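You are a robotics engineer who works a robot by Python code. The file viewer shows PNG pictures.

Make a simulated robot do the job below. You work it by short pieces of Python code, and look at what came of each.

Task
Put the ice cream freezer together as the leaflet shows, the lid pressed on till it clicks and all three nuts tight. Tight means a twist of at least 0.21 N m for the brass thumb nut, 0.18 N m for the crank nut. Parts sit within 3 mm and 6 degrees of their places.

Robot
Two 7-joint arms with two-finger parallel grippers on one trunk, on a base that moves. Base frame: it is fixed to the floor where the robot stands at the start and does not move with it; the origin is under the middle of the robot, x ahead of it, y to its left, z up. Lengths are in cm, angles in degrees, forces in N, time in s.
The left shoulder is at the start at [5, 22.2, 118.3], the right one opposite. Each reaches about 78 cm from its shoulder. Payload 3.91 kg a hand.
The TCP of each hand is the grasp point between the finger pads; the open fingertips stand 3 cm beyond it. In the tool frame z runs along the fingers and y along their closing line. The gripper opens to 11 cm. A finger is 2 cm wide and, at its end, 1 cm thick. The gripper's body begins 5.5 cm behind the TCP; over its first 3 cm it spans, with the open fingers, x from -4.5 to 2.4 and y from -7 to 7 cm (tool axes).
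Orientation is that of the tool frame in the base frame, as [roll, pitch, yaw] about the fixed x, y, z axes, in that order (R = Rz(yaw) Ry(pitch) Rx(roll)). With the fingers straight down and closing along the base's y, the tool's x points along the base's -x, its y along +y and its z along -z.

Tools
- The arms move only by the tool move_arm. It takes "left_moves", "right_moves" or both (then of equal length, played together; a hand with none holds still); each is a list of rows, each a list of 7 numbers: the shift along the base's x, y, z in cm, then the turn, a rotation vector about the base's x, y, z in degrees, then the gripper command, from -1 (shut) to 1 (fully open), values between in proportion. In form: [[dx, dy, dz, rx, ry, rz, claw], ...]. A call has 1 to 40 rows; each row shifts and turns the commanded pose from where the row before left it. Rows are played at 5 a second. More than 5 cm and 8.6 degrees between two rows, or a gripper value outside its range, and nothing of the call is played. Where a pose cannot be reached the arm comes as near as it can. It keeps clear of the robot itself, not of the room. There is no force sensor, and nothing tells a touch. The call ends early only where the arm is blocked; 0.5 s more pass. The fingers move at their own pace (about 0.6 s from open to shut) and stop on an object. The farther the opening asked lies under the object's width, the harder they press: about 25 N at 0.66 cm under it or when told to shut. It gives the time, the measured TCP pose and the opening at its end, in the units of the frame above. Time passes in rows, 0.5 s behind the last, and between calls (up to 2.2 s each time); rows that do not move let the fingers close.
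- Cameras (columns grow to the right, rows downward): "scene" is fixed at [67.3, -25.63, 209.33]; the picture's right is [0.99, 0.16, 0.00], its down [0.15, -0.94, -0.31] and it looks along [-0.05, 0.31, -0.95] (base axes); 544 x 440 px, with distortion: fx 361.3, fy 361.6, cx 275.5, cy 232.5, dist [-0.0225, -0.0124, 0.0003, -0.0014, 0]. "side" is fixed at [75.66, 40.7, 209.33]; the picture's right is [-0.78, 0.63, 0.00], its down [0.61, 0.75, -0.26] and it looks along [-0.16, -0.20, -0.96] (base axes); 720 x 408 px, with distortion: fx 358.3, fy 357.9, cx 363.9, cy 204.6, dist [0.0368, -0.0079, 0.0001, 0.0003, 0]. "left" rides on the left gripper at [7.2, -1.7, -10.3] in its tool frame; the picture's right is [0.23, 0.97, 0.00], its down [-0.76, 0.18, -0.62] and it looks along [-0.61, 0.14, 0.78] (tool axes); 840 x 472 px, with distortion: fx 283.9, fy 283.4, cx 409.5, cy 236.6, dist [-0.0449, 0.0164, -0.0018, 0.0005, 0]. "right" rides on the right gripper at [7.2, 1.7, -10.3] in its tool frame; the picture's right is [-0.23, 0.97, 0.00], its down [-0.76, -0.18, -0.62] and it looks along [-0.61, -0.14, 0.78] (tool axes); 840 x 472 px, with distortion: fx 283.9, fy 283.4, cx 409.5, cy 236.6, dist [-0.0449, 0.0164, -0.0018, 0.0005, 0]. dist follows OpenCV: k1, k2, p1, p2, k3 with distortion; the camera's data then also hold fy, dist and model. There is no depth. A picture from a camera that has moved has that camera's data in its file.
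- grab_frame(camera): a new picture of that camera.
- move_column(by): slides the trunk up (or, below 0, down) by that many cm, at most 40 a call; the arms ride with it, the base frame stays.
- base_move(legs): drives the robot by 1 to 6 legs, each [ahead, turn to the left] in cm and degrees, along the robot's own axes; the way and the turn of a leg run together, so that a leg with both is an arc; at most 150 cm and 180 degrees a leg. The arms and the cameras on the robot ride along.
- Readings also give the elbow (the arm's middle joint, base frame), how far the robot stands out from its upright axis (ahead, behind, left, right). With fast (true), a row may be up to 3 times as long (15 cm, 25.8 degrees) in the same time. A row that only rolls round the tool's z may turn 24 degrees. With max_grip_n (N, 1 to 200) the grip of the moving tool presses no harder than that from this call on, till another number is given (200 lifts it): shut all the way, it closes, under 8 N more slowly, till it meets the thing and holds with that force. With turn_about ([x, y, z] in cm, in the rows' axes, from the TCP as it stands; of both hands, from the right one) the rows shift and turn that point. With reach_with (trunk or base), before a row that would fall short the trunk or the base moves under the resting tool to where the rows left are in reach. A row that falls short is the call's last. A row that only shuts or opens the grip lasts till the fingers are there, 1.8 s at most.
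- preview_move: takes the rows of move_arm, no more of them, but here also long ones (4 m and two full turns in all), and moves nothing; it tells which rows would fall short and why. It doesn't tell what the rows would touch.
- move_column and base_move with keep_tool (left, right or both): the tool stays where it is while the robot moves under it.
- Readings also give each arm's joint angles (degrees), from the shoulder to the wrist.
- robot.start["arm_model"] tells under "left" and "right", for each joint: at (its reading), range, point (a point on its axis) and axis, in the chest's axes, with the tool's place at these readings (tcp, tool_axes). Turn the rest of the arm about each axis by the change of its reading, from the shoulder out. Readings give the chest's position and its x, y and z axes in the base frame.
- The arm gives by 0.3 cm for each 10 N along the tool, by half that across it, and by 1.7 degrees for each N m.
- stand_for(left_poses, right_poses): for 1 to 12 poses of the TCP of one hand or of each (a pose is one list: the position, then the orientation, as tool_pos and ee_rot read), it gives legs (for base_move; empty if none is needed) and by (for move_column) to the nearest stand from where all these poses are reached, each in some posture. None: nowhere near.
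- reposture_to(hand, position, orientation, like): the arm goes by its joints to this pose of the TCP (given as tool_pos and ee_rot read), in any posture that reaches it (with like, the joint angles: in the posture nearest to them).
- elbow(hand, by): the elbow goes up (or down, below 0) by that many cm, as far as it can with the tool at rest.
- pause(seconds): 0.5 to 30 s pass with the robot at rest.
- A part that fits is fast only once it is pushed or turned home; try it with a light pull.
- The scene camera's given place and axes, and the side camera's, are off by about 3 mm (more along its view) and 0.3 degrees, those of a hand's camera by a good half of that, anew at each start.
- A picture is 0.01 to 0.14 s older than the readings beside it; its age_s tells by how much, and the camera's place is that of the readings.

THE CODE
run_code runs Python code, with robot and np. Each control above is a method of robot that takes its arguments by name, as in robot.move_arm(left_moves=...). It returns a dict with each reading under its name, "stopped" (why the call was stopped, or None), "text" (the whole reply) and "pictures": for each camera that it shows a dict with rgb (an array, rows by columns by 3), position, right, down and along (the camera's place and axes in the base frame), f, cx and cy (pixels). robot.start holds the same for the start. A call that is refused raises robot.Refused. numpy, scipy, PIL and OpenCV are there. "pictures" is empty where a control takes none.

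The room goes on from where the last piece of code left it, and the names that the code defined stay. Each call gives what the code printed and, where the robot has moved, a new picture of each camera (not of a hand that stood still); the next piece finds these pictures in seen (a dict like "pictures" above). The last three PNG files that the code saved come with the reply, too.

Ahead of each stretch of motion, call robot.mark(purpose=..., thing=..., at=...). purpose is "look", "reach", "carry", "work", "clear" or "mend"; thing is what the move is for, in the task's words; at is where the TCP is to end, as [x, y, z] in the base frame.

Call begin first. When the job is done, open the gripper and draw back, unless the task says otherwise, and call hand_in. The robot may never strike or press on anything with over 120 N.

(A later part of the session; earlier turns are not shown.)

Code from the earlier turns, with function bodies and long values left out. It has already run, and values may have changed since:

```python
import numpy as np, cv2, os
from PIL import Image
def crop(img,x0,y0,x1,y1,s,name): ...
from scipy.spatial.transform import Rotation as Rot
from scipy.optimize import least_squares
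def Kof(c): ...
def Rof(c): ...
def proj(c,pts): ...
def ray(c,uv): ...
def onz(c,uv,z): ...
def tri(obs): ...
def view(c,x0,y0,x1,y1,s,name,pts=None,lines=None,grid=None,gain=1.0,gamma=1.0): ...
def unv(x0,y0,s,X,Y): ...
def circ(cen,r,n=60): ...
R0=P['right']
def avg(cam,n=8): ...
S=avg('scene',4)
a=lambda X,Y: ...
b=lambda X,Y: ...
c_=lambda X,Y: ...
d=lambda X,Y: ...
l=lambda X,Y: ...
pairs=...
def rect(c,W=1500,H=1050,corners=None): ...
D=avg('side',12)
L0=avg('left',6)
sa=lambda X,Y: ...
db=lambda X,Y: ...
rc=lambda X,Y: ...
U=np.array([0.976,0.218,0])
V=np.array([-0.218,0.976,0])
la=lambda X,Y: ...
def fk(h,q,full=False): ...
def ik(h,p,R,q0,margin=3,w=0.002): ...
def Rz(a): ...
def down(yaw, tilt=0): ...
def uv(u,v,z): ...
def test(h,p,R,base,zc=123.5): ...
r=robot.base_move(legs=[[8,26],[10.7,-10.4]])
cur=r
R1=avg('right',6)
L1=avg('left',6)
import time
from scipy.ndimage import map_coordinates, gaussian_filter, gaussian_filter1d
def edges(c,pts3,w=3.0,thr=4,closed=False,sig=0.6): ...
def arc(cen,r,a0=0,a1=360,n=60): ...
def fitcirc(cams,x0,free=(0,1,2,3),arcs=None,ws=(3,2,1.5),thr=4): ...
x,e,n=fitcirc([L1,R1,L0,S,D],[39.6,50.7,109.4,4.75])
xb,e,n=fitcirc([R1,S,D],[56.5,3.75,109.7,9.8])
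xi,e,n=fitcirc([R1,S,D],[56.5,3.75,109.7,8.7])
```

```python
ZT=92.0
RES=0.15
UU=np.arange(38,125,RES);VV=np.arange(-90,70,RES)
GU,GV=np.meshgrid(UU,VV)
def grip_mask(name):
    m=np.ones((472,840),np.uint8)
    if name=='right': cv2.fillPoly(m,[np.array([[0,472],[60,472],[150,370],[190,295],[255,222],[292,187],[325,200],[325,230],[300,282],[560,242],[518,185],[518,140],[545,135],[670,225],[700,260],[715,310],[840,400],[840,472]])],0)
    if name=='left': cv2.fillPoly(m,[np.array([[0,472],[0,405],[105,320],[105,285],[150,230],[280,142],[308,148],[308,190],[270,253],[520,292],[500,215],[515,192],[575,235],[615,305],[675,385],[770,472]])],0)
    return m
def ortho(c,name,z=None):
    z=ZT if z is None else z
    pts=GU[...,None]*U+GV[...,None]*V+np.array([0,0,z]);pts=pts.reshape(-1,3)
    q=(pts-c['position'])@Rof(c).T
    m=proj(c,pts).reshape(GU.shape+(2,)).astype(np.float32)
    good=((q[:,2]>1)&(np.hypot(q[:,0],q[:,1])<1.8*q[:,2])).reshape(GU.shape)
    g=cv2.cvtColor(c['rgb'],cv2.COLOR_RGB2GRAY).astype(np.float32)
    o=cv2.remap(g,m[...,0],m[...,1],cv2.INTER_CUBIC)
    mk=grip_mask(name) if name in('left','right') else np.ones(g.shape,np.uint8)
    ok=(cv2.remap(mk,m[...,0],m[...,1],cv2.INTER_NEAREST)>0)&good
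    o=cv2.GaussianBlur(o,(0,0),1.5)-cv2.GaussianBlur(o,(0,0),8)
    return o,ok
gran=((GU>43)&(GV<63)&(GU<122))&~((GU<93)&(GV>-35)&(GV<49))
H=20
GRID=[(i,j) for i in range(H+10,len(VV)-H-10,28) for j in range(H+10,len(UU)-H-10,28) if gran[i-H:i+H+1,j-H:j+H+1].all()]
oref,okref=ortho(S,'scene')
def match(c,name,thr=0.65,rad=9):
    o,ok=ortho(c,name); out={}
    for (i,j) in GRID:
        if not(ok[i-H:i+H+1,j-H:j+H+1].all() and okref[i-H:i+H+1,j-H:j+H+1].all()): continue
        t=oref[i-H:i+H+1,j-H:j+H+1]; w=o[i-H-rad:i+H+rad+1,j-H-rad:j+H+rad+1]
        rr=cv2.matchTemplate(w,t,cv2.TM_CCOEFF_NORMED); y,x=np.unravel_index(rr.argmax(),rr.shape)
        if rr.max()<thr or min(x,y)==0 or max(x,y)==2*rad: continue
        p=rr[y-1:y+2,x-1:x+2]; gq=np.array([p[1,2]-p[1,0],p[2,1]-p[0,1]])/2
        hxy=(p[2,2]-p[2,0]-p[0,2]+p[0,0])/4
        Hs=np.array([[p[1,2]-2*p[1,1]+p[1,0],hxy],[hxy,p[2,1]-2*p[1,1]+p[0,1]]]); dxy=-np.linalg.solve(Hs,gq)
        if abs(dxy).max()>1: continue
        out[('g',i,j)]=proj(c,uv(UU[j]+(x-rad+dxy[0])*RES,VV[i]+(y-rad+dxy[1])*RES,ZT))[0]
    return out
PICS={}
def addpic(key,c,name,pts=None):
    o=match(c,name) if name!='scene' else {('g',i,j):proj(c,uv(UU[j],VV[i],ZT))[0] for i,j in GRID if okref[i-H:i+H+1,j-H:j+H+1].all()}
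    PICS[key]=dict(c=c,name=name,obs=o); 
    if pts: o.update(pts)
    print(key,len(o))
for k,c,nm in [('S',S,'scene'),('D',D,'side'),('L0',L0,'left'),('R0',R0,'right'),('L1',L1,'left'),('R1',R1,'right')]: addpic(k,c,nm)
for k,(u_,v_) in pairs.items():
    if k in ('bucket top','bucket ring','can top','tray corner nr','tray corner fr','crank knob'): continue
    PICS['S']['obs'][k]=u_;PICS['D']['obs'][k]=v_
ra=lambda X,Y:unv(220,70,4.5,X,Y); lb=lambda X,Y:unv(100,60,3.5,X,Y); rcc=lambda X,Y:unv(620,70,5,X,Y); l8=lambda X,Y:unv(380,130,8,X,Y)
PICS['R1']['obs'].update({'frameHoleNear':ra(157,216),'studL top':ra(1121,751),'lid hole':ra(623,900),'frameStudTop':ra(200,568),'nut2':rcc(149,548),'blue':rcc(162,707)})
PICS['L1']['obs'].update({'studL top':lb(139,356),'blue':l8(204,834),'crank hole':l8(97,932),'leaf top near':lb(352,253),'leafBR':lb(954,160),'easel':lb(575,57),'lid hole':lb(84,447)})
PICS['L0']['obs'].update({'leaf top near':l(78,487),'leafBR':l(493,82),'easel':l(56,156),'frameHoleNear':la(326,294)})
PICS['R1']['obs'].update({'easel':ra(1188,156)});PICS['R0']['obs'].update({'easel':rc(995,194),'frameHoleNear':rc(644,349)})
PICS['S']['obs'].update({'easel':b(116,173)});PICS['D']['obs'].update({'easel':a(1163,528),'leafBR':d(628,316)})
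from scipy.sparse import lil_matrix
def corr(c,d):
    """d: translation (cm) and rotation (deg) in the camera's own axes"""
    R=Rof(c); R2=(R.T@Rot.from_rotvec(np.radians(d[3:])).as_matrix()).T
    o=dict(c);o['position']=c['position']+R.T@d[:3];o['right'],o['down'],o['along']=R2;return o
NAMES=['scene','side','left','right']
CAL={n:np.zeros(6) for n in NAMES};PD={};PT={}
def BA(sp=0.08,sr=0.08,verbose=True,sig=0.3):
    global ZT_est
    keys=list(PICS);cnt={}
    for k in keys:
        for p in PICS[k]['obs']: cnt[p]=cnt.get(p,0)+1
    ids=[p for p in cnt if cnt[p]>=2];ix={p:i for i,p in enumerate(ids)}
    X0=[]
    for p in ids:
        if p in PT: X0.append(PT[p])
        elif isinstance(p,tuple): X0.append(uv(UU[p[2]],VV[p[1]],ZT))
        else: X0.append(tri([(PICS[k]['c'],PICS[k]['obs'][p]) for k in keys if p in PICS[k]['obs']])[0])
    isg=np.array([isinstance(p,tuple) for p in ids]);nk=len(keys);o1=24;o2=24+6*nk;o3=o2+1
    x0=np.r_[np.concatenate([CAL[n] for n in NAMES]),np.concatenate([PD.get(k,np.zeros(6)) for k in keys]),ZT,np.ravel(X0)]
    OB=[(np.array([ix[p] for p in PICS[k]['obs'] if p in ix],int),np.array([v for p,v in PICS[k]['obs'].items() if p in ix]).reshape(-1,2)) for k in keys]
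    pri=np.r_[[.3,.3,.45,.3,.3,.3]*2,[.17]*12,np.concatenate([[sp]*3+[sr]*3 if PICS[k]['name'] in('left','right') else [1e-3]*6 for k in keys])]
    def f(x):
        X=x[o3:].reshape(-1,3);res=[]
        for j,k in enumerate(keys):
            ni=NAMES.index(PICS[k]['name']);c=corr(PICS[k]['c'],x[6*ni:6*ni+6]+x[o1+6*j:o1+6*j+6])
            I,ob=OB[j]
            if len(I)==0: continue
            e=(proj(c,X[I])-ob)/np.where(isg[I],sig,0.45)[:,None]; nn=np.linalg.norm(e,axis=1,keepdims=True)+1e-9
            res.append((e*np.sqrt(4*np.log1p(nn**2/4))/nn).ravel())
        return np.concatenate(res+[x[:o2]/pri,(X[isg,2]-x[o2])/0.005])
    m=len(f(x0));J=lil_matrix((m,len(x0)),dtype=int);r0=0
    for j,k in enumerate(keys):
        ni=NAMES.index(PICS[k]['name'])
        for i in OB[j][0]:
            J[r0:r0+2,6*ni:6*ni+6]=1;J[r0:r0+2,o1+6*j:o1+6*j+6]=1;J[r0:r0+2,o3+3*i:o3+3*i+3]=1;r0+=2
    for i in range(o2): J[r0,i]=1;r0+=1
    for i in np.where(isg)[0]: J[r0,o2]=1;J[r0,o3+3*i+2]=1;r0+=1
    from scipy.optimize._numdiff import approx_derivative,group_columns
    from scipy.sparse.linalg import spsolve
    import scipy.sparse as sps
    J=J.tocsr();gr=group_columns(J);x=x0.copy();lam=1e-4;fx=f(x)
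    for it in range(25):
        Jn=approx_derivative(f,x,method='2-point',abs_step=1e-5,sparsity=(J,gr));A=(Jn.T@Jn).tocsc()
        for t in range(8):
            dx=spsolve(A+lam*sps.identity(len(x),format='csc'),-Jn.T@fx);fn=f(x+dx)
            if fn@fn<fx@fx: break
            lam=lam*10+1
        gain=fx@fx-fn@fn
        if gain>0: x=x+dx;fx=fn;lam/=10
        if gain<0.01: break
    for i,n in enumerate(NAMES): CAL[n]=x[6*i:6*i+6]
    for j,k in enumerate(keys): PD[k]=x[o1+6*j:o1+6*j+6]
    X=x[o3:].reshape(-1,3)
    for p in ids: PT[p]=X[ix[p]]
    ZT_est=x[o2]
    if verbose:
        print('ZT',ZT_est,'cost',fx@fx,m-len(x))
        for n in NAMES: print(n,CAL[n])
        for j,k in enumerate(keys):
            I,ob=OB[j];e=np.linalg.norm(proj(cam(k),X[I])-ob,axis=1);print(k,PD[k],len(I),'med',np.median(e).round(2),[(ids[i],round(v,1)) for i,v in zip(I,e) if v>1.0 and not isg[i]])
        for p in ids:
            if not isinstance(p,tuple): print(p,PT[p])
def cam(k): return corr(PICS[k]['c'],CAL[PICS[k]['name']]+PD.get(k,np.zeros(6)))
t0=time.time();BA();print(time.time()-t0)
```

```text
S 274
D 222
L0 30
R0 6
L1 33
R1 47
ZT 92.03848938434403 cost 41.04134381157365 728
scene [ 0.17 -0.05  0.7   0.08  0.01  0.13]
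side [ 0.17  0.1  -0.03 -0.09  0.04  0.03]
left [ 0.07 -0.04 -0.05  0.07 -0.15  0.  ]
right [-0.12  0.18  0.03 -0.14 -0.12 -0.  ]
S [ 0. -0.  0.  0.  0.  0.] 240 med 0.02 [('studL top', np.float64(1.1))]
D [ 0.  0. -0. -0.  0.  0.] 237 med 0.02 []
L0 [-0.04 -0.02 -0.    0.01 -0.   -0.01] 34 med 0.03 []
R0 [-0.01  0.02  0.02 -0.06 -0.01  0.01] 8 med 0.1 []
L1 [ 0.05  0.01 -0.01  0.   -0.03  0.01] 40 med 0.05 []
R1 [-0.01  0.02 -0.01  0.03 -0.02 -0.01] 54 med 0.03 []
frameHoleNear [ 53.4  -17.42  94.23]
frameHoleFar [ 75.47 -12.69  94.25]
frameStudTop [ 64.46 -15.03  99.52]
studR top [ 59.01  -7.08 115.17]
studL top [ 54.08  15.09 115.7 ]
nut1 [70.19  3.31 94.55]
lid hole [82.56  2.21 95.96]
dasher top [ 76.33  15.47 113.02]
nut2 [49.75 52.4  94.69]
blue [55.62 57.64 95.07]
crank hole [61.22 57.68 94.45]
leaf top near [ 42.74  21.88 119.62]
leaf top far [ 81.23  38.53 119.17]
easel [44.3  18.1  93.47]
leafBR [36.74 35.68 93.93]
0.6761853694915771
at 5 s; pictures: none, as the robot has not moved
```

```python
BA(sig=0.12,verbose=False);print(CAL,ZT_est)
cs=[cam(k) for k in ['L1','R1','L0','S','D']]
CAN,e,n=fitcirc(cs,[39.6,51,109.5,4.8]);print('can',CAN,e,n)
for c in cs: print(fitcirc([c],CAN,free=(0,1,3)))
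xb,e,n=fitcirc([cam('R1'),cam('S'),cam('D')],[56.5,4.1,109.7,10.0]);print('bucket outer',xb,e,n)
xi,e,n=fitcirc([cam('R1'),cam('S'),cam('D')],[56.5,4.1,109.7,8.75]);print('bucket inner',xi,e,n)
xr,e,n=fitcirc([cam('R1'),cam('S'),cam('D')],[56.5,4.1,96.2,5.9],ws=(2,1.2,1));print('ring outer',xr,e,n)
view(cam('R1'),330,130,440,215,10,'a.png',lines=[proj(cam('R1'),arc(xr[:3],xr[3])),proj(cam('R1'),arc([xr[0],xr[1],94.5],5.0))],gamma=0.7)
view(cam('R1'),690,70,840,210,7,'b.png',lines=[proj(cam('R1'),arc(CAN[:3],CAN[3]))])
def state(r):
    global cur
    cur=r
def pose(h,r=None):
    r=r or cur; return np.array(r[h+'_tool_pos'],float),Rot.from_euler('xyz',r[h+'_ee_rot'],degrees=True).as_matrix()
def chest(r=None):
    r=r or cur; return np.array(r['chest position'],float),np.array(r['chest axes'],float).T
def ikw(h,p,R,q0,**k):
    cp,cR=chest(); return ik(h,cR.T@(np.array(p,float)-cp),cR.T@R,np.array(q0,float),**k)
def skel(h,q):
    cp,cR=chest();p,R,pts,ax=fk(h,q,True); return [cp+cR@x for x in (pts[1],pts[3],pts[5],p)]
def eul(R): return Rot.from_matrix(R).as_euler('xyz',degrees=True).tolist()
q=[110,30,-70,80,-70,100,-120]
for nm,p,R in [('pre',[39.6,51.1,119],down(20,20)),('can',[39.6,51.1,108.5],down(20,20)),('up',[36,44,126],down(10,20)),('over',[37,25,139],down(-5,20)),('above',[56.5,4.1,128],down(-20,20)),('in',[56.5,4.1,109.5],down(-20,20))]:
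    q,e=ikw('left',p,R,q);print(nm,np.round(q),round(e,2),[np.round(x) for x in skel('left',q)[1:3]])
```

```text
{'scene': array([ 0.21, -0.03,  0.69,  0.09, -0.01,  0.14]), 'side': array([ 0.19,  0.08, -0.03, -0.1 ,  0.04,  0.04]), 'left': array([ 0.09, -0.05, -0.05,  0.07, -0.15,  0.  ]), 'right': array([-0.1 ,  0.18,  0.04, -0.14, -0.13,  0.  ])} 92.02824833624338
can [ 39.66  51.1  109.29   4.82] 0.2812267476461678 281
(array([ 39.64,  51.13, 109.29,   4.83]), np.float64(0.22191211193900157), 58)
(array([ 39.64,  50.99, 109.29,   4.76]), np.float64(0.08599029921492057), 46)
(array([ 39.7 ,  51.14, 109.29,   4.81]), np.float64(0.2096128242339373), 54)
(array([ 39.64,  51.01, 109.29,   4.86]), np.float64(0.15283925577847077), 58)
(array([ 39.61,  51.07, 109.29,   4.81]), np.float64(0.1514125753179006), 60)
bucket outer [ 56.53   4.07 110.25  10.01] 0.16083508858940543 165
bucket inner [ 56.51   4.08 110.27   8.78] 0.13832713419168435 176
ring outer [56.53  4.06 96.07  5.99] 0.08700645203767082 141
pre [ 101.   62.  -79.  100.  -92.   93. -147.] 0.0 [array([  7.,  54., 127.]), array([ 33.,  49., 137.])]
can [  90.   66.  -85.  106. -100.   79. -145.] 0.0 [array([  5.,  54., 124.]), array([ 33.,  49., 126.])]
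up [ 110.   61.  -74.  108.  -81.  102. -145.] 0.0 [array([  7.,  53., 129.]), array([ 30.,  43., 144.])]
over [ 128.   30.  -68.   94.  -64.  109. -133.] 0.0 [array([ 17.,  45., 140.]), array([ 31.,  26., 157.])]
above [ 118.  -17.  -81.   50.  -78.   89. -154.] 0.0 [array([ 31.,  25., 137.]), array([ 50.,   6., 146.])]
in [ 100.  -12.  -95.   71.  -91.   71. -141.] 0.0 [array([ 33.,  29., 128.]), array([ 50.,   6., 127.])]
at 5 s; pictures: a.png, b.png
```

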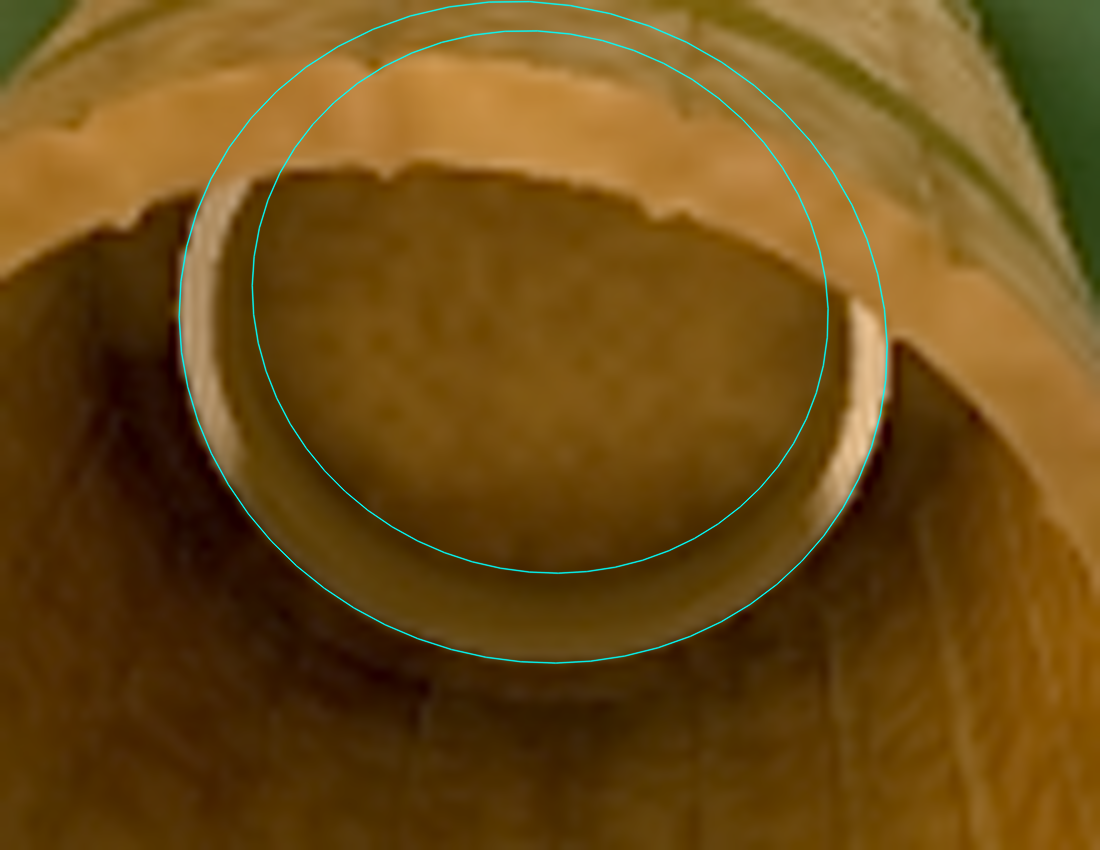

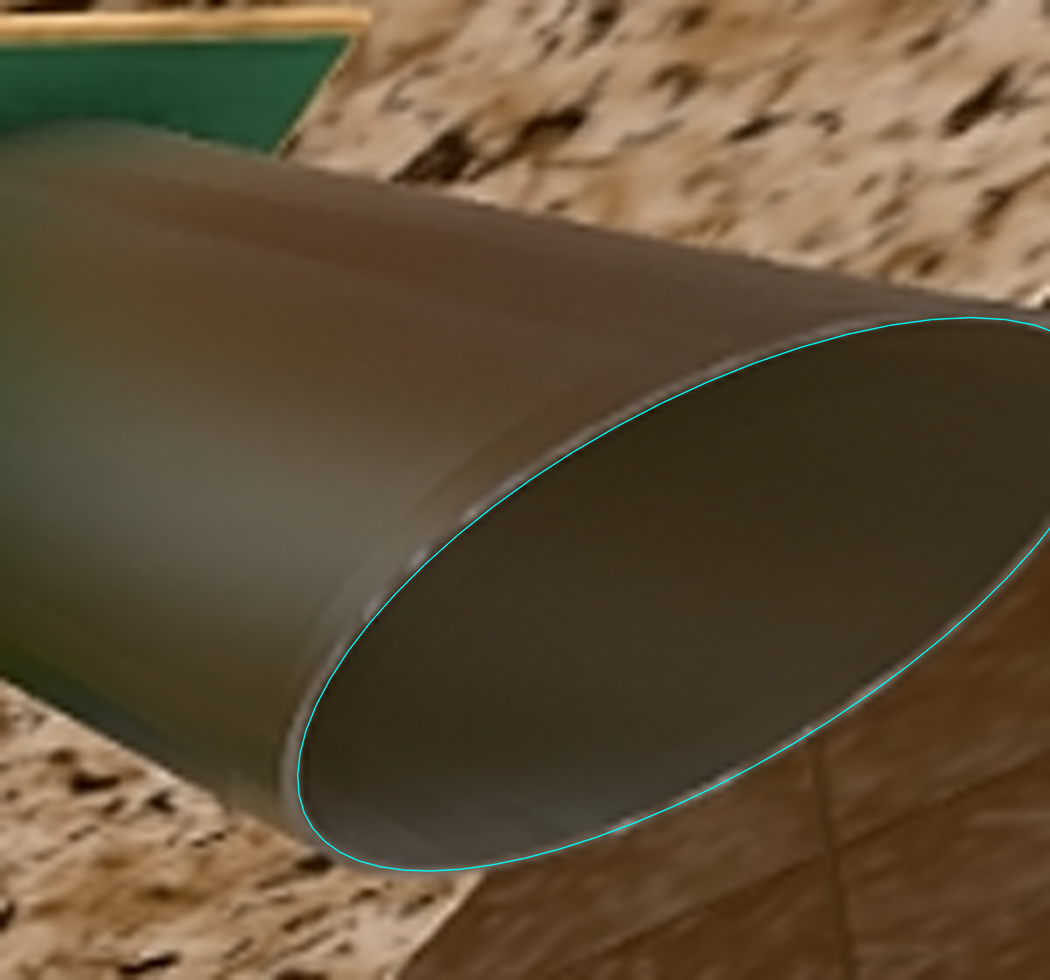

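```python
q0=np.array(cur['left_joint angles'])
q1,e=ikw('left',[38.2,50.6,120],down(20,20),[115,65,-90,100,-80,95,-147]);print(q1,e)
for s in np.linspace(0,1,11):
    q=q0+(q1-q0)*s;sk=skel('left',q);p,R=fk('left',q);print(round(s,1),sk[1].round(),sk[3].round(1),(chest()[1]@R)[:,2])
```

```text
[ 113.32   64.46  -91.51  102.6   -86.91   90.15 -146.48] 0.00010434401004822323
0.0 [  2.  42. 147.] [ 28.2  37.5 138. ] [-0. -0. -1.]
0.1 [ -4.  44. 145.] [ 24.3  44.4 138.4] [ 0.12  0.01 -0.99]
0.2 [ -9.  45. 141.] [ 20.3  50.1 136.9] [ 0.23 -0.   -0.97]
0.3 [-11.  46. 137.] [ 17.5  54.4 133.7] [ 0.31 -0.03 -0.95]
0.4 [-12.  48. 133.] [ 16.8  57.2 129.4] [ 0.36 -0.08 -0.93]
0.5 [-12.  49. 128.] [ 18.4  58.4 125.1] [ 0.39 -0.13 -0.91]
0.6 [ -9.  51. 125.] [ 21.8  58.2 121.6] [ 0.4  -0.17 -0.9 ]
0.7 [ -6.  53. 124.] [ 26.2  56.8 119.4] [ 0.38 -0.17 -0.91]
0.8 [ -2.  54. 124.] [ 30.8  54.7 118.5] [ 0.36 -0.13 -0.92]
0.9 [  2.  54. 126.] [ 34.9  52.4 118.8] [ 0.33 -0.04 -0.94]
1.0 [  5.  54. 129.] [ 38.2  50.6 120. ] [ 0.32  0.12 -0.94]
at 5 s; pictures: none, as the robot has not moved
```

```python
CANG=np.array([39.66,51.1,108.3])
robot.mark(purpose='reach',thing='can',at=CANG.tolist())
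Rc=down(20,20)
ppre=CANG-Rc[:,2]*3+np.array([0,0,6.0])
r=robot.reposture_to(hand='left',position=ppre.tolist(),orientation=eul(Rc),like=q1.tolist());state(r);print(ppre,eul(Rc));print(r['text'])
L2=avg('left',4);addpic('L2',L2,'left');BA(sig=0.12,verbose=False);print(CAL,PD['L2'])
x,e,n=fitcirc([cam('L2')],CAN,free=(0,1,3),ws=(4,3,2));print(x,e,n)
view(cam('L2'),200,40,620,320,3,'a.png',lines=[proj(cam('L2'),arc(x[:3],x[3]))],grid=20)
```

```text
[ 38.7   50.75 117.12] [-180.0, 20.000000000000004, -160.00000000000003]
t: 9.8
left_tool_pos: [38.72, 50.8, 117.06]
left_ee_rot: [179.8, 20.1, -160.0]
left_grip_width: 11.01
left_joint angles: [109.0, 65.0, -91.5, 103.8, -89.8, 86.8, -146.0]
left_elbow: [5.26, 53.78, 127.97]
right_tool_pos: [42.39, 5.83, 130.71]
right_ee_rot: [179.9, 0.1, -155.1]
right_grip_width: 11.04
right_joint angles: [118.3, 31.7, -70.3, 103.1, -55.5, 115.1, -96.3]
right_elbow: [49.05, -19.02, 136.37]
trunk travel left (down, up): [-47.5, 0.7]
robot x, y, heading: [8.54, 2.24, 25.1]
stands out: [50.3, 29.3, 54.6, 42.9]
chest position: [8.69, 2.21, 123.37]
chest axes: [[0.9068, 0.4215, -0.0001], [-0.4215, 0.9068, 0.0], [0.0001, 0.0, 1.0]]
L2 30
{'scene': array([ 0.22, -0.07,  0.64,  0.08, -0.01,  0.13]), 'side': array([ 0.22,  0.09, -0.1 , -0.1 ,  0.04,  0.02]), 'left': array([ 0.08, -0.1 , -0.09,  0.05, -0.14, -0.02]), 'right': array([-0.09,  0.18,  0.01, -0.14, -0.12, -0.01])} [-0.06 -0.06 -0.   -0.01 -0.02 -0.03]
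[ 39.74  51.08 109.29   4.91] 0.45115147227949387 53
at 10 s; pictures: scene, left, side, a.png
```

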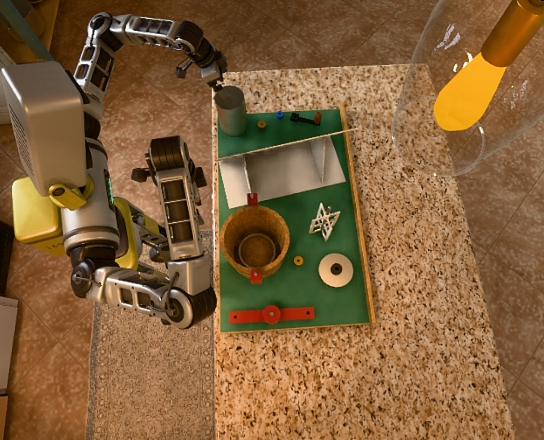

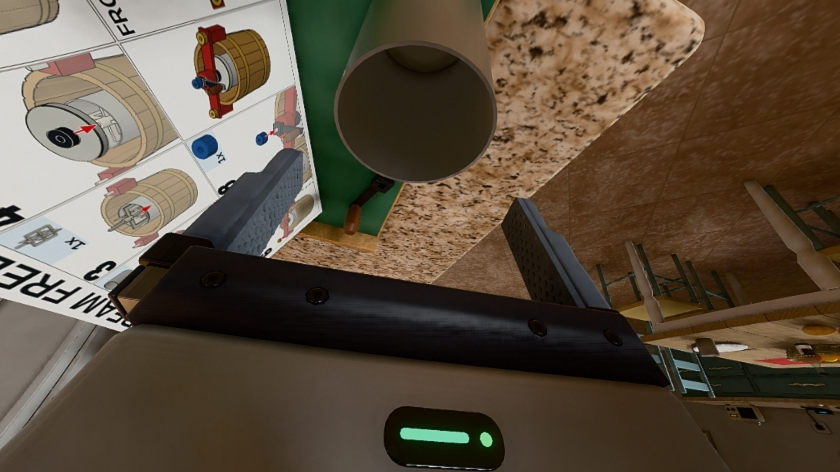

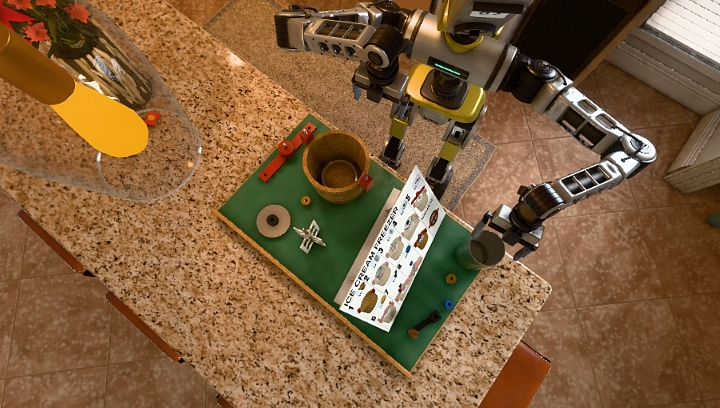

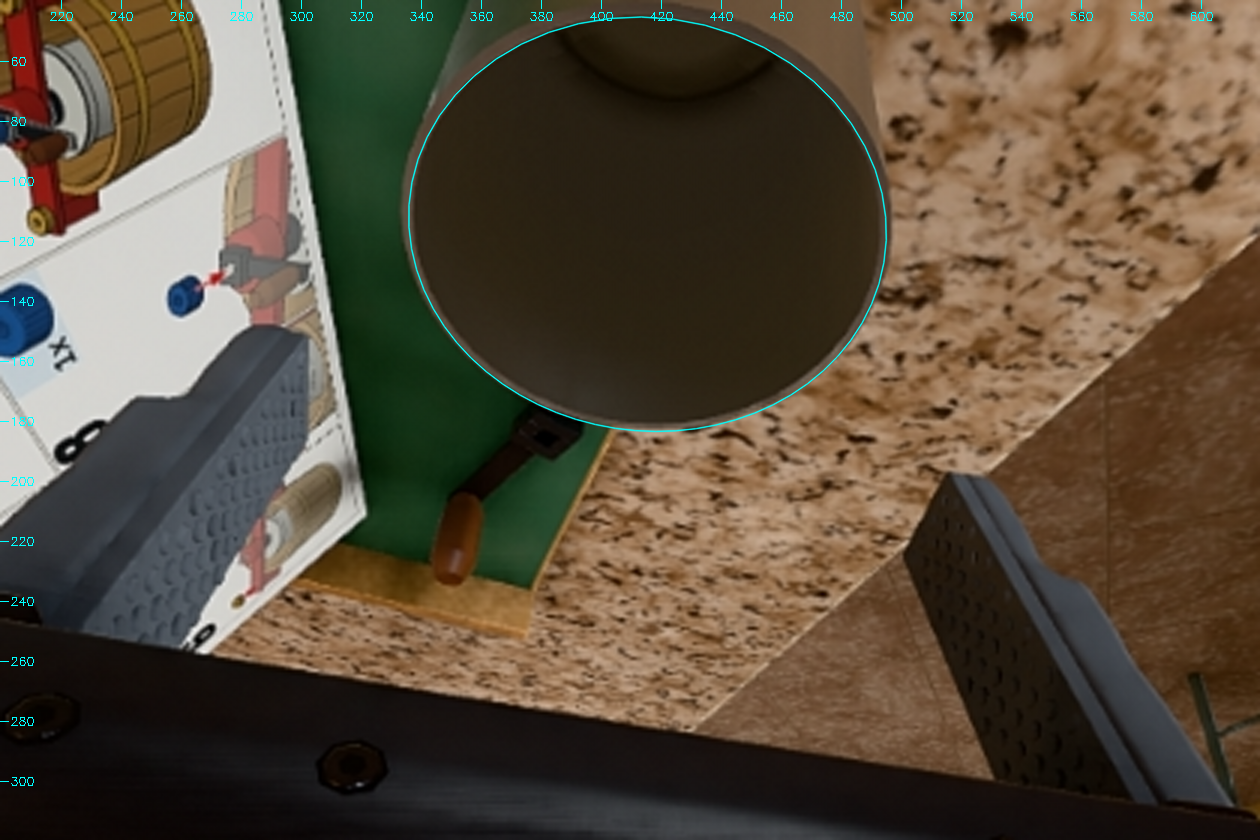

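```python
def rect2(c,u0,u1,v0,v1,s=45):
    W=int((u1-u0)*41.8*s);Hh=int((v1-v0)*29.4*s)
    TL=PT['leaf top far'];TR=PT['leaf top near'];BL=TL+PT['leafBR']-TR
    u,v=np.meshgrid(np.linspace(u0,u1,W),np.linspace(v0,v1,Hh))
    pts=TL+u[...,None]*(TR-TL)+v[...,None]*(BL-TL)
    m=proj(c,pts.reshape(-1,3)).reshape(Hh,W,2).astype(np.float32)
    return cv2.remap(c['rgb'],m[...,0],m[...,1],cv2.INTER_CUBIC)
Image.fromarray(rect2(cam('L2'),0.35,0.85,0.08,0.56,70)).save('a.png')
Image.fromarray(rect2(cam('L2'),0.35,1.0,0.53,1.0,55)).save('b.png')
def tool2w(h,pts,r=None):
    p,R=pose(h,r);return p+np.atleast_2d(pts)@R.T
def fingerlines(h,r=None):
    r=r or cur;w=r[h+'_grip_width']/2
    return [tool2w(h,[[1,s*w,-3],[1,s*w,3],[-1,s*w,3],[-1,s*w,-3]],r) for s in(1,-1)]
cL=corr(L2,CAL['left'])
view(cL,230,130,590,300,4,'c.png',lines=[proj(cL,x) for x in fingerlines('left')],grid=20,gamma=0.7)
```

```text
at 10 s; pictures: a.png, b.png, c.png
```

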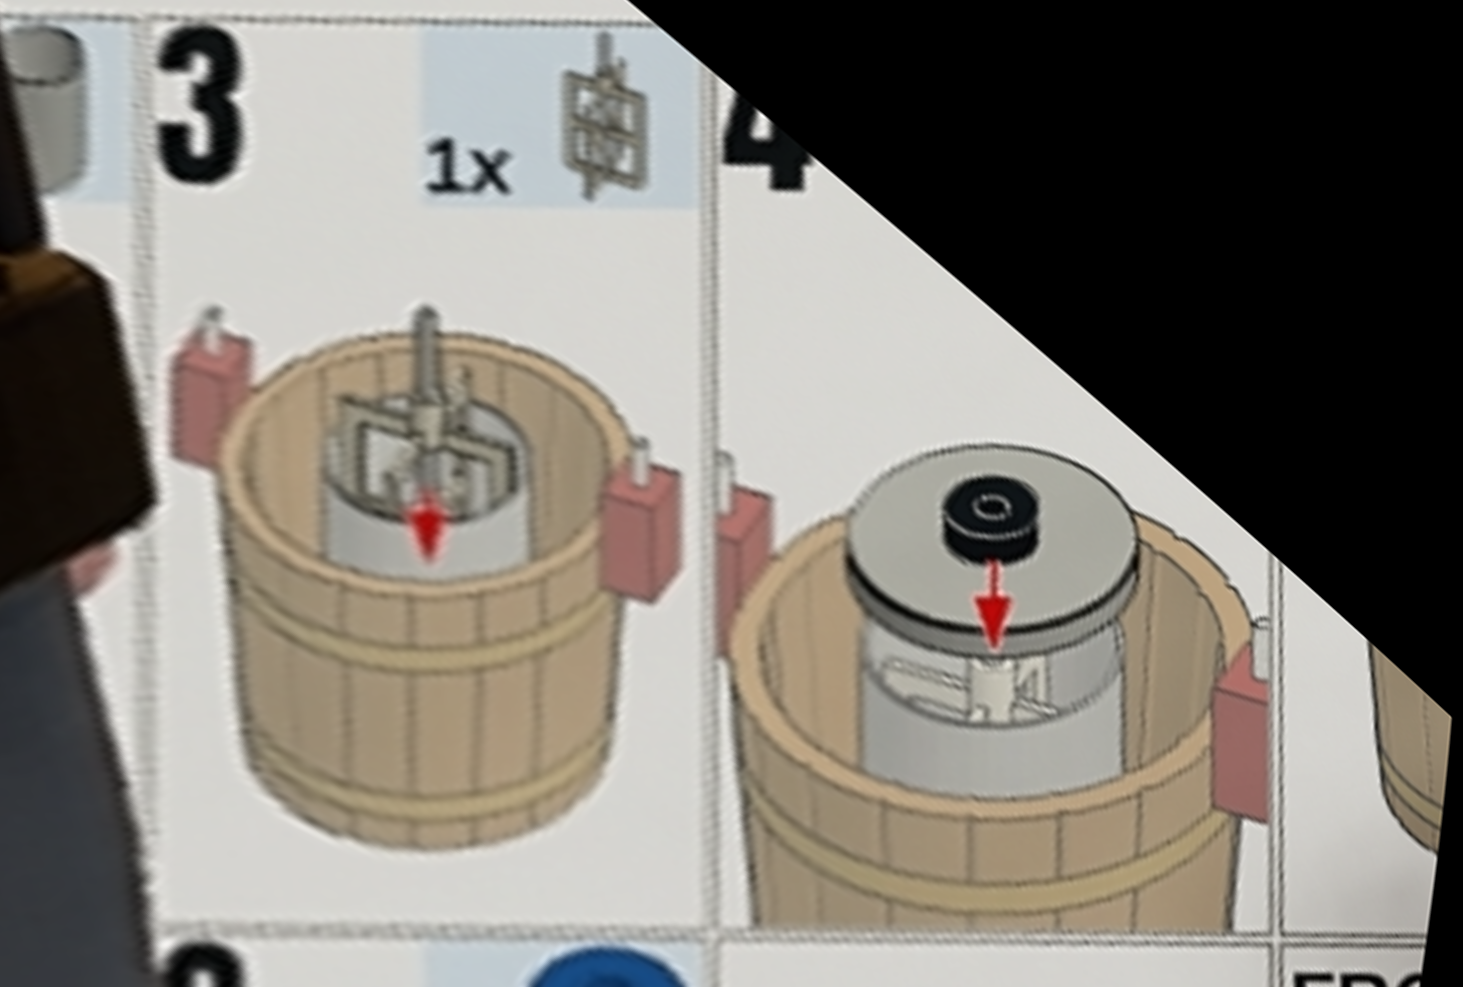

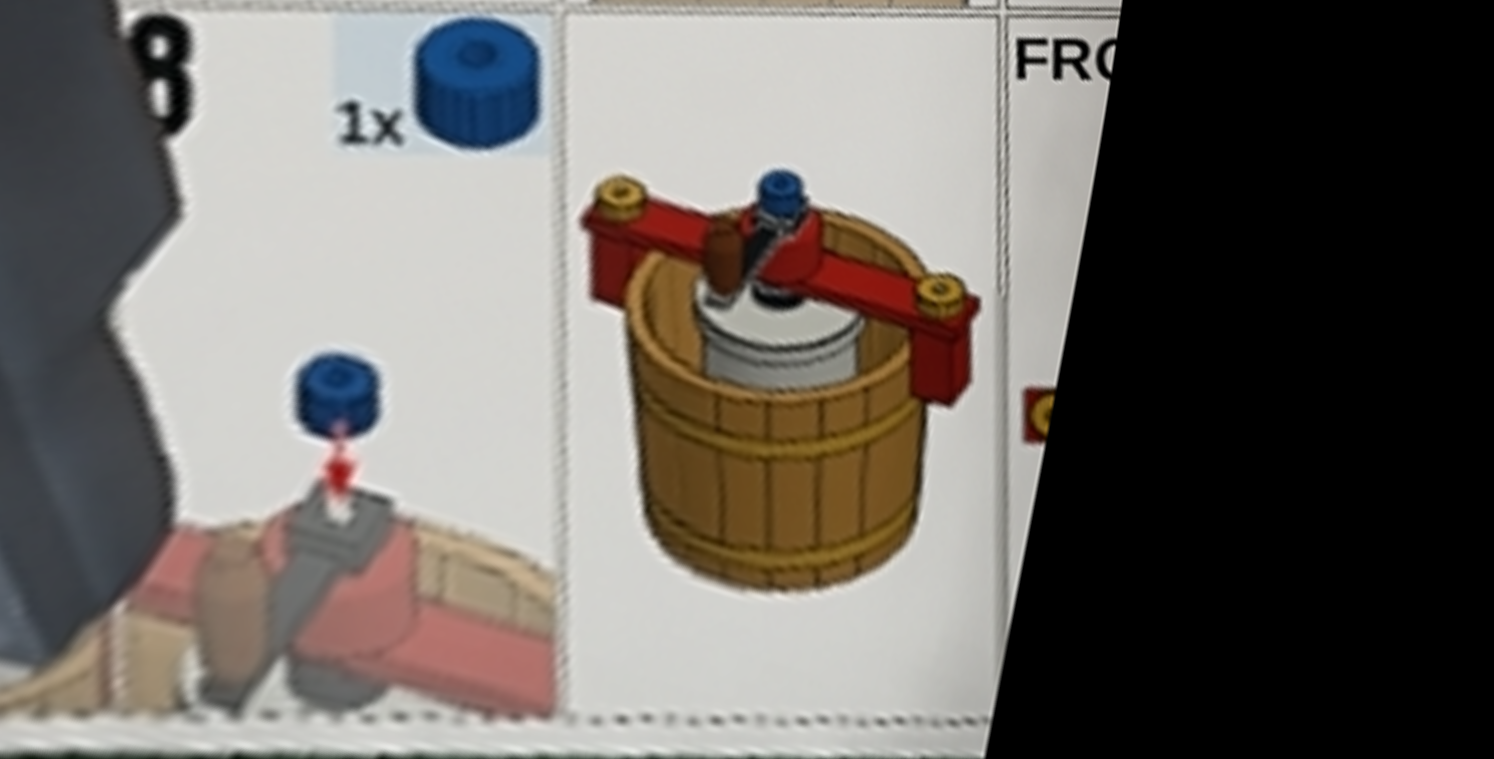

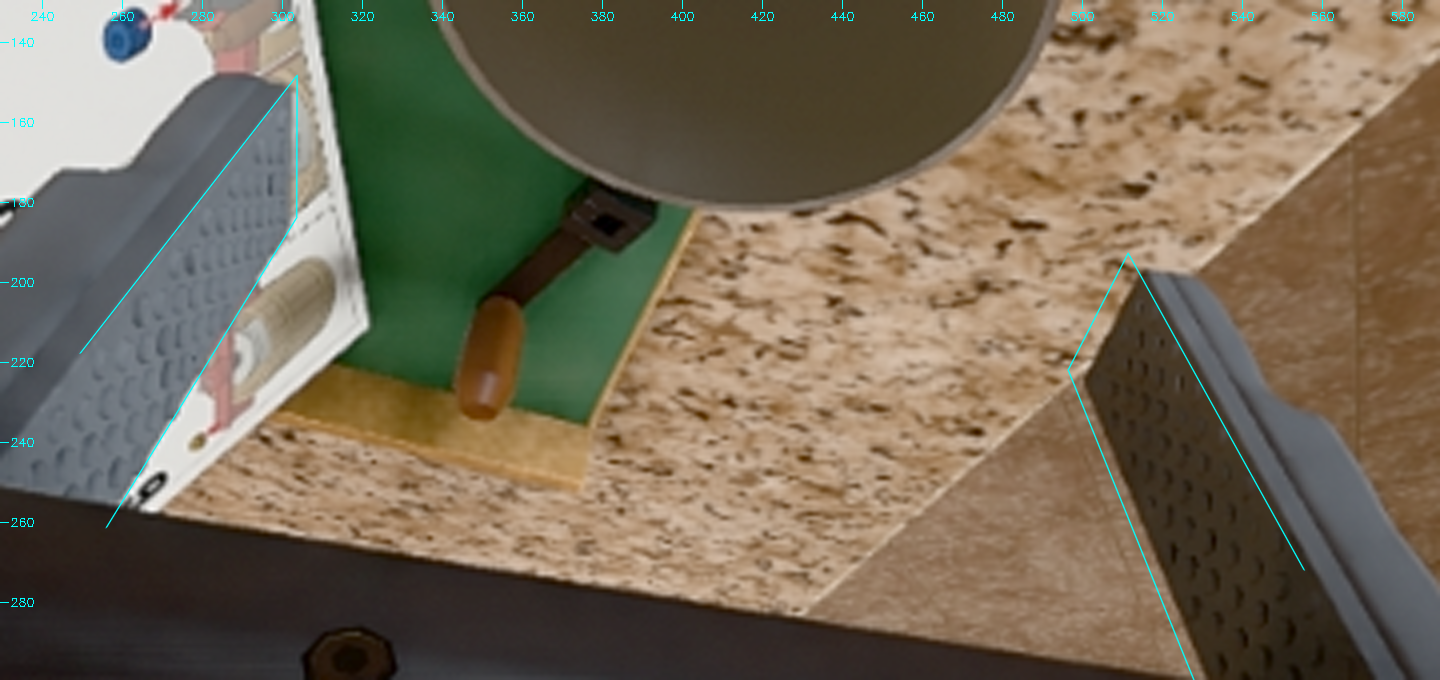

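```python
from scipy.spatial.transform import Slerp
CMD={'left':[ppre.copy(),Rc.copy(),1.0],'right':[*pose('right'),1.0]}
def gcmd(w): return float(np.clip(w/5.5-1,-1,1))
def plan(h,wps,v=4.0,w=7.0,blend=4.0,n=None,start=None,ease=True):
    """wps: (pos,R,grip); returns poses per row along a rounded path"""
    st=start or CMD[h]; Ps=[np.array(st[0],float)];Rs=[st[1]];Gs=[st[2]]
    for p,R,g in wps:
        Ps.append(Ps[-1] if p is None else np.array(p,float));Rs.append(Rs[-1] if R is None else R);Gs.append(Gs[-1] if g is None else g)
    Ps=np.array(Ps);RR=Rot.from_matrix(np.array(Rs))
    dl=np.array([max(np.linalg.norm(Ps[i+1]-Ps[i])/v,np.degrees((RR[i+1]*RR[i].inv()).magnitude())/w,1e-3) for i in range(len(Ps)-1)])
    t=np.r_[0,np.cumsum(dl)];T=t[-1];M=600;tt=np.linspace(0,T,M)
    pp=np.stack([np.interp(tt,t,Ps[:,k]) for k in range(3)],1);gg=np.interp(tt,t,Gs);qq=Slerp(t,RR)(tt).as_quat()
    for i in range(1,M):
        if qq[i]@qq[i-1]<0: qq[i]*=-1
    if blend>0 and len(wps)>1:
        k=int(min(blend/v/T*M,M//4))
        if k>1:
            def sm(a):
                e=np.r_[2*a[0]-a[k:0:-1],a,2*a[-1]-a[-2:-k-2:-1]];return np.stack([np.convolve(e[:,j],np.ones(2*k+1)/(2*k+1),'valid') for j in range(a.shape[1])],1)
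            pp=sm(pp);qq=sm(qq)
    if n is None: n=max(1,int(np.ceil(T+(1.0 if ease and T>1 else 0))))
    sp=np.ones(n)
    if ease and n>=3: sp[0]=sp[-1]=0.5
    s=np.cumsum(sp)/sp.sum()*T
    out=[]
    for x in s:
        out.append((np.array([np.interp(x,tt,pp[:,k]) for k in range(3)]),Rot.from_quat([np.interp(x,tt,qq[:,k]) for k in range(4)]).as_matrix(),float(np.interp(x,tt,gg))))
    out[-1]=(Ps[-1],Rs[-1],Gs[-1]);return out
def rows(h,poses):
    p0,R0_,_=CMD[h];out=[]
    for p,R,g in poses:
        out.append([*(p-p0),*np.degrees(Rot.from_matrix(R@R0_.T).as_rotvec()),g]);p0,R0_=p,R
    return [[float(x) for x in r] for r in out]
def err(h,r=None):
    p,R=pose(h,r);return p-CMD[h][0],np.degrees(Rot.from_matrix(R@CMD[h][1].T).as_rotvec())
def run(left=None,right=None,preview=False,quiet=False,**kw):
    ps={'left':left,'right':right};n=max(len(x) for x in ps.values() if x)
    for h in ps:
        if ps[h]: ps[h]=list(ps[h])+[ps[h][-1]]*(n-len(ps[h]))
    args={h+'_moves':rows(h,ps[h]) for h in ps if ps[h]}
    if preview: print('preview',n,'rows:',robot.preview_move(**args)['text']);return
    r=robot.move_arm(**args,**kw);state(r)
    for h in ps:
        if ps[h]:
            CMD[h]=[ps[h][-1][0].copy(),ps[h][-1][1].copy(),ps[h][-1][2]]
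            if r['stopped'] and 'commanded pose is now' in r['text']: CMD[h][0],CMD[h][1]=pose(h)
            e=err(h)
            if not quiet or r['stopped']: print(f"t{r['t']} {h} n{n} pos",r[h+'_tool_pos'],'rot',r[h+'_ee_rot'],'w',r[h+'_grip_width'],'err',e[0],e[1],'q',r[h+'_joint angles'],'elb',r[h+'_elbow'],'chest z',r['chest position'][2])
    if r['stopped']: print('STOPPED',r['stopped']);print(r['text'])
    return r
def hold(h,g=None,n=1,frm=None):
    f=frm or CMD[h];return [(f[0],f[1],f[2] if g is None else g)]*n
hd=np.array([np.cos(np.radians(20)),np.sin(np.radians(20)),0])
CANC=np.array([39.66,51.09,109.3])
pg=CANC-0.25*hd+[0,0,-1.4]
robot.mark(purpose='reach',thing='can',at=pg.tolist())
ps=plan('left',[(pg,Rc,1)],v=2.5)
run(left=ps+hold('left',-1,frm=ps[-1]))
```

```text
t12.2 left n6 pos [39.31, 50.88, 107.86] rot [179.8, 20.1, -160.0] w 9.89 err [-0.12 -0.12 -0.04] [ 0.21 -0.03  0.07] q [98.1, 66.3, -95.4, 106.6, -98.2, 74.9, -143.4] elb [4.98, 53.98, 125.16] chest z 123.37
at 12 s; pictures: scene, left, side
```

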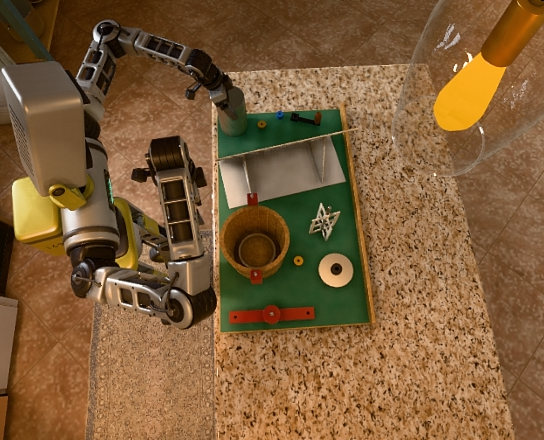

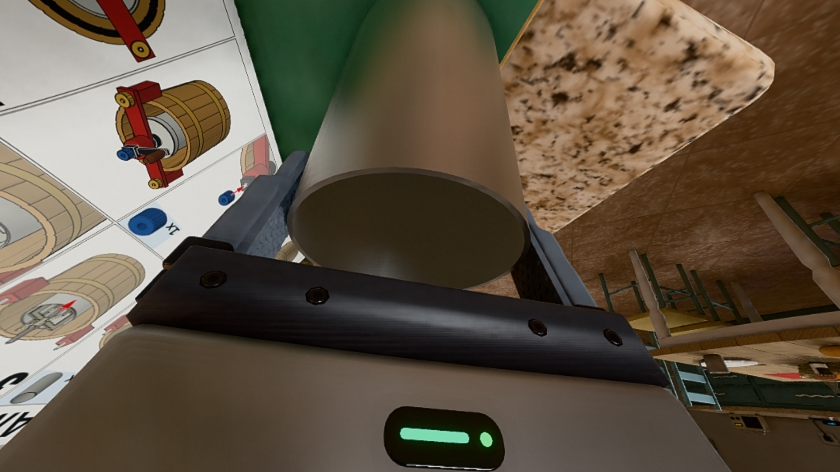

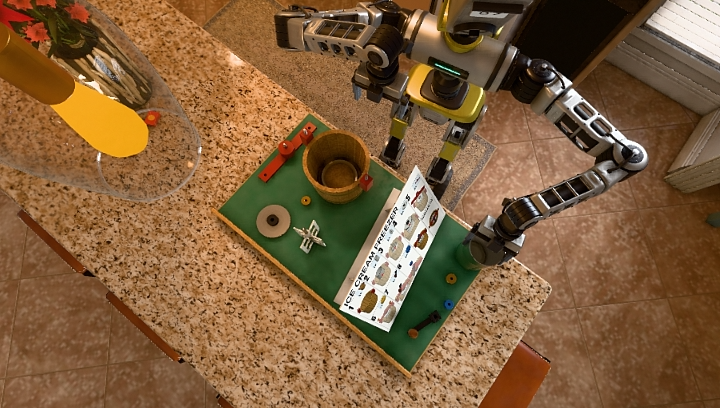

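```python
L3=avg('left',3);addpic('L3',L3,'left');BA(sig=0.12,verbose=False);print(CAL['left'],PD['L3'])
cL=cam('L3')
x,e,n=fitcirc([cL],[39.62,51.05,109.3,4.8],free=(0,1,2,3),arcs=[(100,300)],ws=(4,3,2));print(x,e,n)
view(cL,260,130,560,310,4,'a.png',lines=[proj(cL,arc(x[:3],x[3])),proj(cL,arc(x[:3],5.0))],gamma=0.7)
pL,RL=pose('left');print('can top in tool',RL.T@(x[:3]-pL))
def leafdist(p):
    TL=PT['leaf top far'];TR=PT['leaf top near'];e1=TL-TR;e2=PT['leafBR']-TR
    s=np.clip((p-TR)@e1/(e1@e1),0,1);t=np.clip((p-TR)@e2/(e2@e2),0,1);return np.linalg.norm(p-TR-s*e1-t*e2)
def armclear(h,q):
    sk=skel(h,q);return [round(min(leafdist(a+(b_-a)*s) for s in np.linspace(0,1,15)),1) for a,b_ in zip(sk[:-1],sk[1:])]
BK=np.array([56.53,4.07,0.])
Rp=down(-10,20);hd2=Rz(-10)@[1,0,0]
phov=BK-0.3*hd2+[0,0,127.5]
wl=[(CMD['left'][0]+[0,0,8],Rc,-1),([38.5,46,128],down(14,20),-1),([39,35,138.5],down(5,20),-1),([43,20,138.5],down(-4,20),-1),(phov+[-1,1,7],Rp,-1),(phov,Rp,-1)]
pl=plan('left',wl,v=4.2,blend=4)
pr=plan('right',[([54,-21,128],down(25,20),1)],n=11)
for p,R,g in pl: print(p.round(1),round(min(leafdist(p+[0,0,-dz]) for dz in (0,5,10,14.6)),1))
run(left=pl,right=pr,preview=True)
```

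```text
L3 0
[ 0.08 -0.1  -0.09  0.05 -0.14 -0.02] [0. 0. 0. 0. 0. 0.]
[ 31.06  46.29 114.57   0.51] 0.11343642248182108 58
code2:47: RuntimeWarning: invalid value encountered in cast
  q=np.round(T(L)*16).astype(np.int32); cv2.polylines(im,[q],False,(0,255,255),1,cv2.LINE_AA,4)
can top in tool [ 6.45 -1.46 -9.51]
[ 39.4  51.  110. ] 13.1
[ 39.4  50.9 114.1] 14.1
[ 39.2  50.  118.1] 15.4
[ 39.   48.5 121.9] 16.2
[ 38.7  46.9 125.7] 16.9
[ 38.6  44.7 129.1] 16.9
[ 38.7  41.8 132. ] 16.0
[ 38.8  38.8 134.9] 15.1
[ 39.1  35.7 137.4] 13.8
[ 39.8  32.1 138.5] 11.2
[ 40.8  28.1 138.5] 7.7
[ 41.9  24.1 138.5] 4.9
[ 43.3  20.3 138.3] 4.4
[ 45.5  16.9 137.7] 6.6
[ 48.1  13.8 136.8] 9.9
[ 50.7  10.7 136. ] 13.6
[ 53.2   7.6 135.1] 17.4
[ 55.1   5.4 133.1] 20.1
[ 55.9   4.4 129.5] 21.3
[ 56.2   4.1 127.5] 21.8
preview 20 rows: every row is in reach
at 12 s; pictures: scene, side, a.png
```

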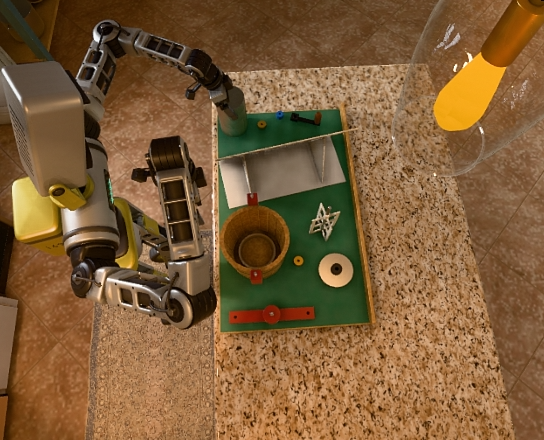

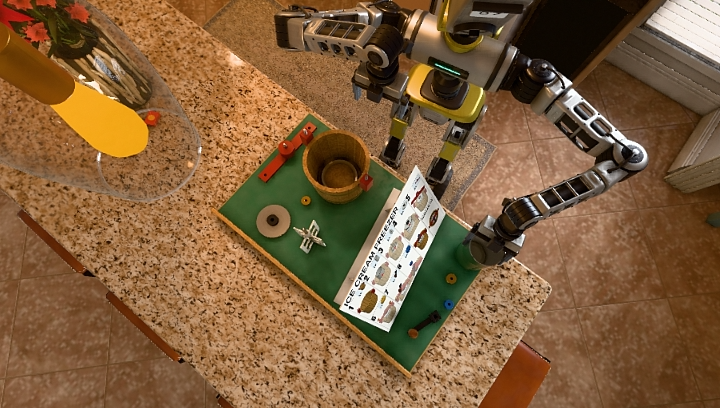

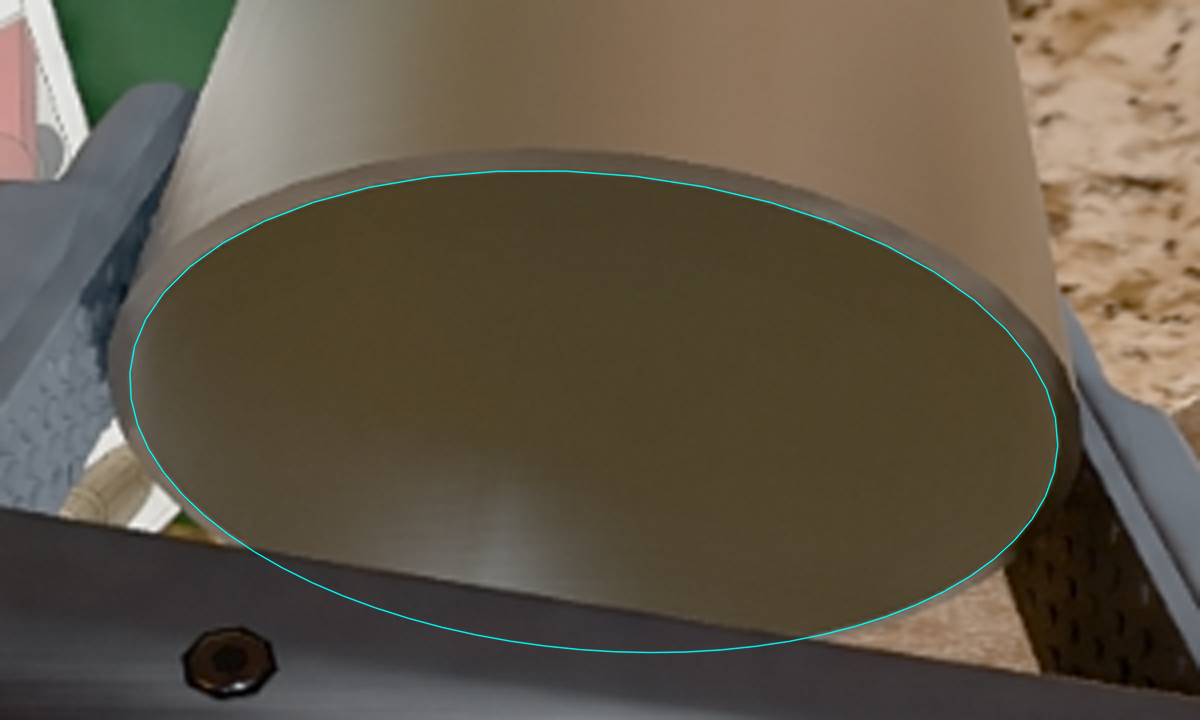

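```python
x,e,n=fitcirc([cL],[39.62,51.05,109.3,4.8],free=(0,1,2),arcs=[(100,300)],ws=(4,3,2));print(x,e,n)
can_t=RL.T@(x[:3]-pL);print('can top in tool',can_t, 'world off',x[:3]-pL)
robot.mark(purpose='carry',thing='can',at=(BK+[0,0,109.1]).tolist())
r=run(left=pl,right=pr)
print(armclear('left',cur['left_joint angles']))
L4=avg('left',3);R2=avg('right',4)
cL=corr(L4,CAL['left']);pL,RL=pose('left')
x,e,n=fitcirc([cL],[*(pL+RL@can_t),4.8],free=(0,1,2),arcs=[(70,270)],ws=(4,3,2));print(x,e,n,RL.T@(x[:3]-pL))
Image.fromarray(np.clip(abs(L4['rgb'].astype(int)-L3['rgb'])*2,0,255).astype(np.uint8)).save('a.png')
```

```text
[ 39.5   51.   109.27   4.8 ] 0.11343640799656218 58
can top in tool [-0.69  0.06 -1.25] world off [0.19 0.12 1.41]
t16.8 left n20 pos [56.29, 4.16, 127.38] rot [-179.6, 19.9, 170.3] w 9.89 err [ 0.06  0.04 -0.12] [-0.35  0.16  0.16] q [121.7, -17.4, -87.5, 50.8, -73.2, 86.8, -143.6] elb [29.58, 24.47, 137.75] chest z 123.34
t16.8 right n20 pos [54.06, -20.84, 127.96] rot [-179.8, 20.0, -155.0] w 11.04 err [ 0.06  0.16 -0.04] [-0.17 -0.08 -0.07] q [131.5, 86.6, -82.7, 114.5, -76.0, 115.4, -149.0] elb [37.34, -41.45, 126.09] chest z 123.34
[np.float64(22.6), np.float64(21.8), np.float64(23.2)]
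[ 56.48   4.18 128.74   4.8 ] 0.23722007908580467 60 [-0.63  0.04 -1.22]
at 17 s; pictures: scene, right, left, side, a.png
```

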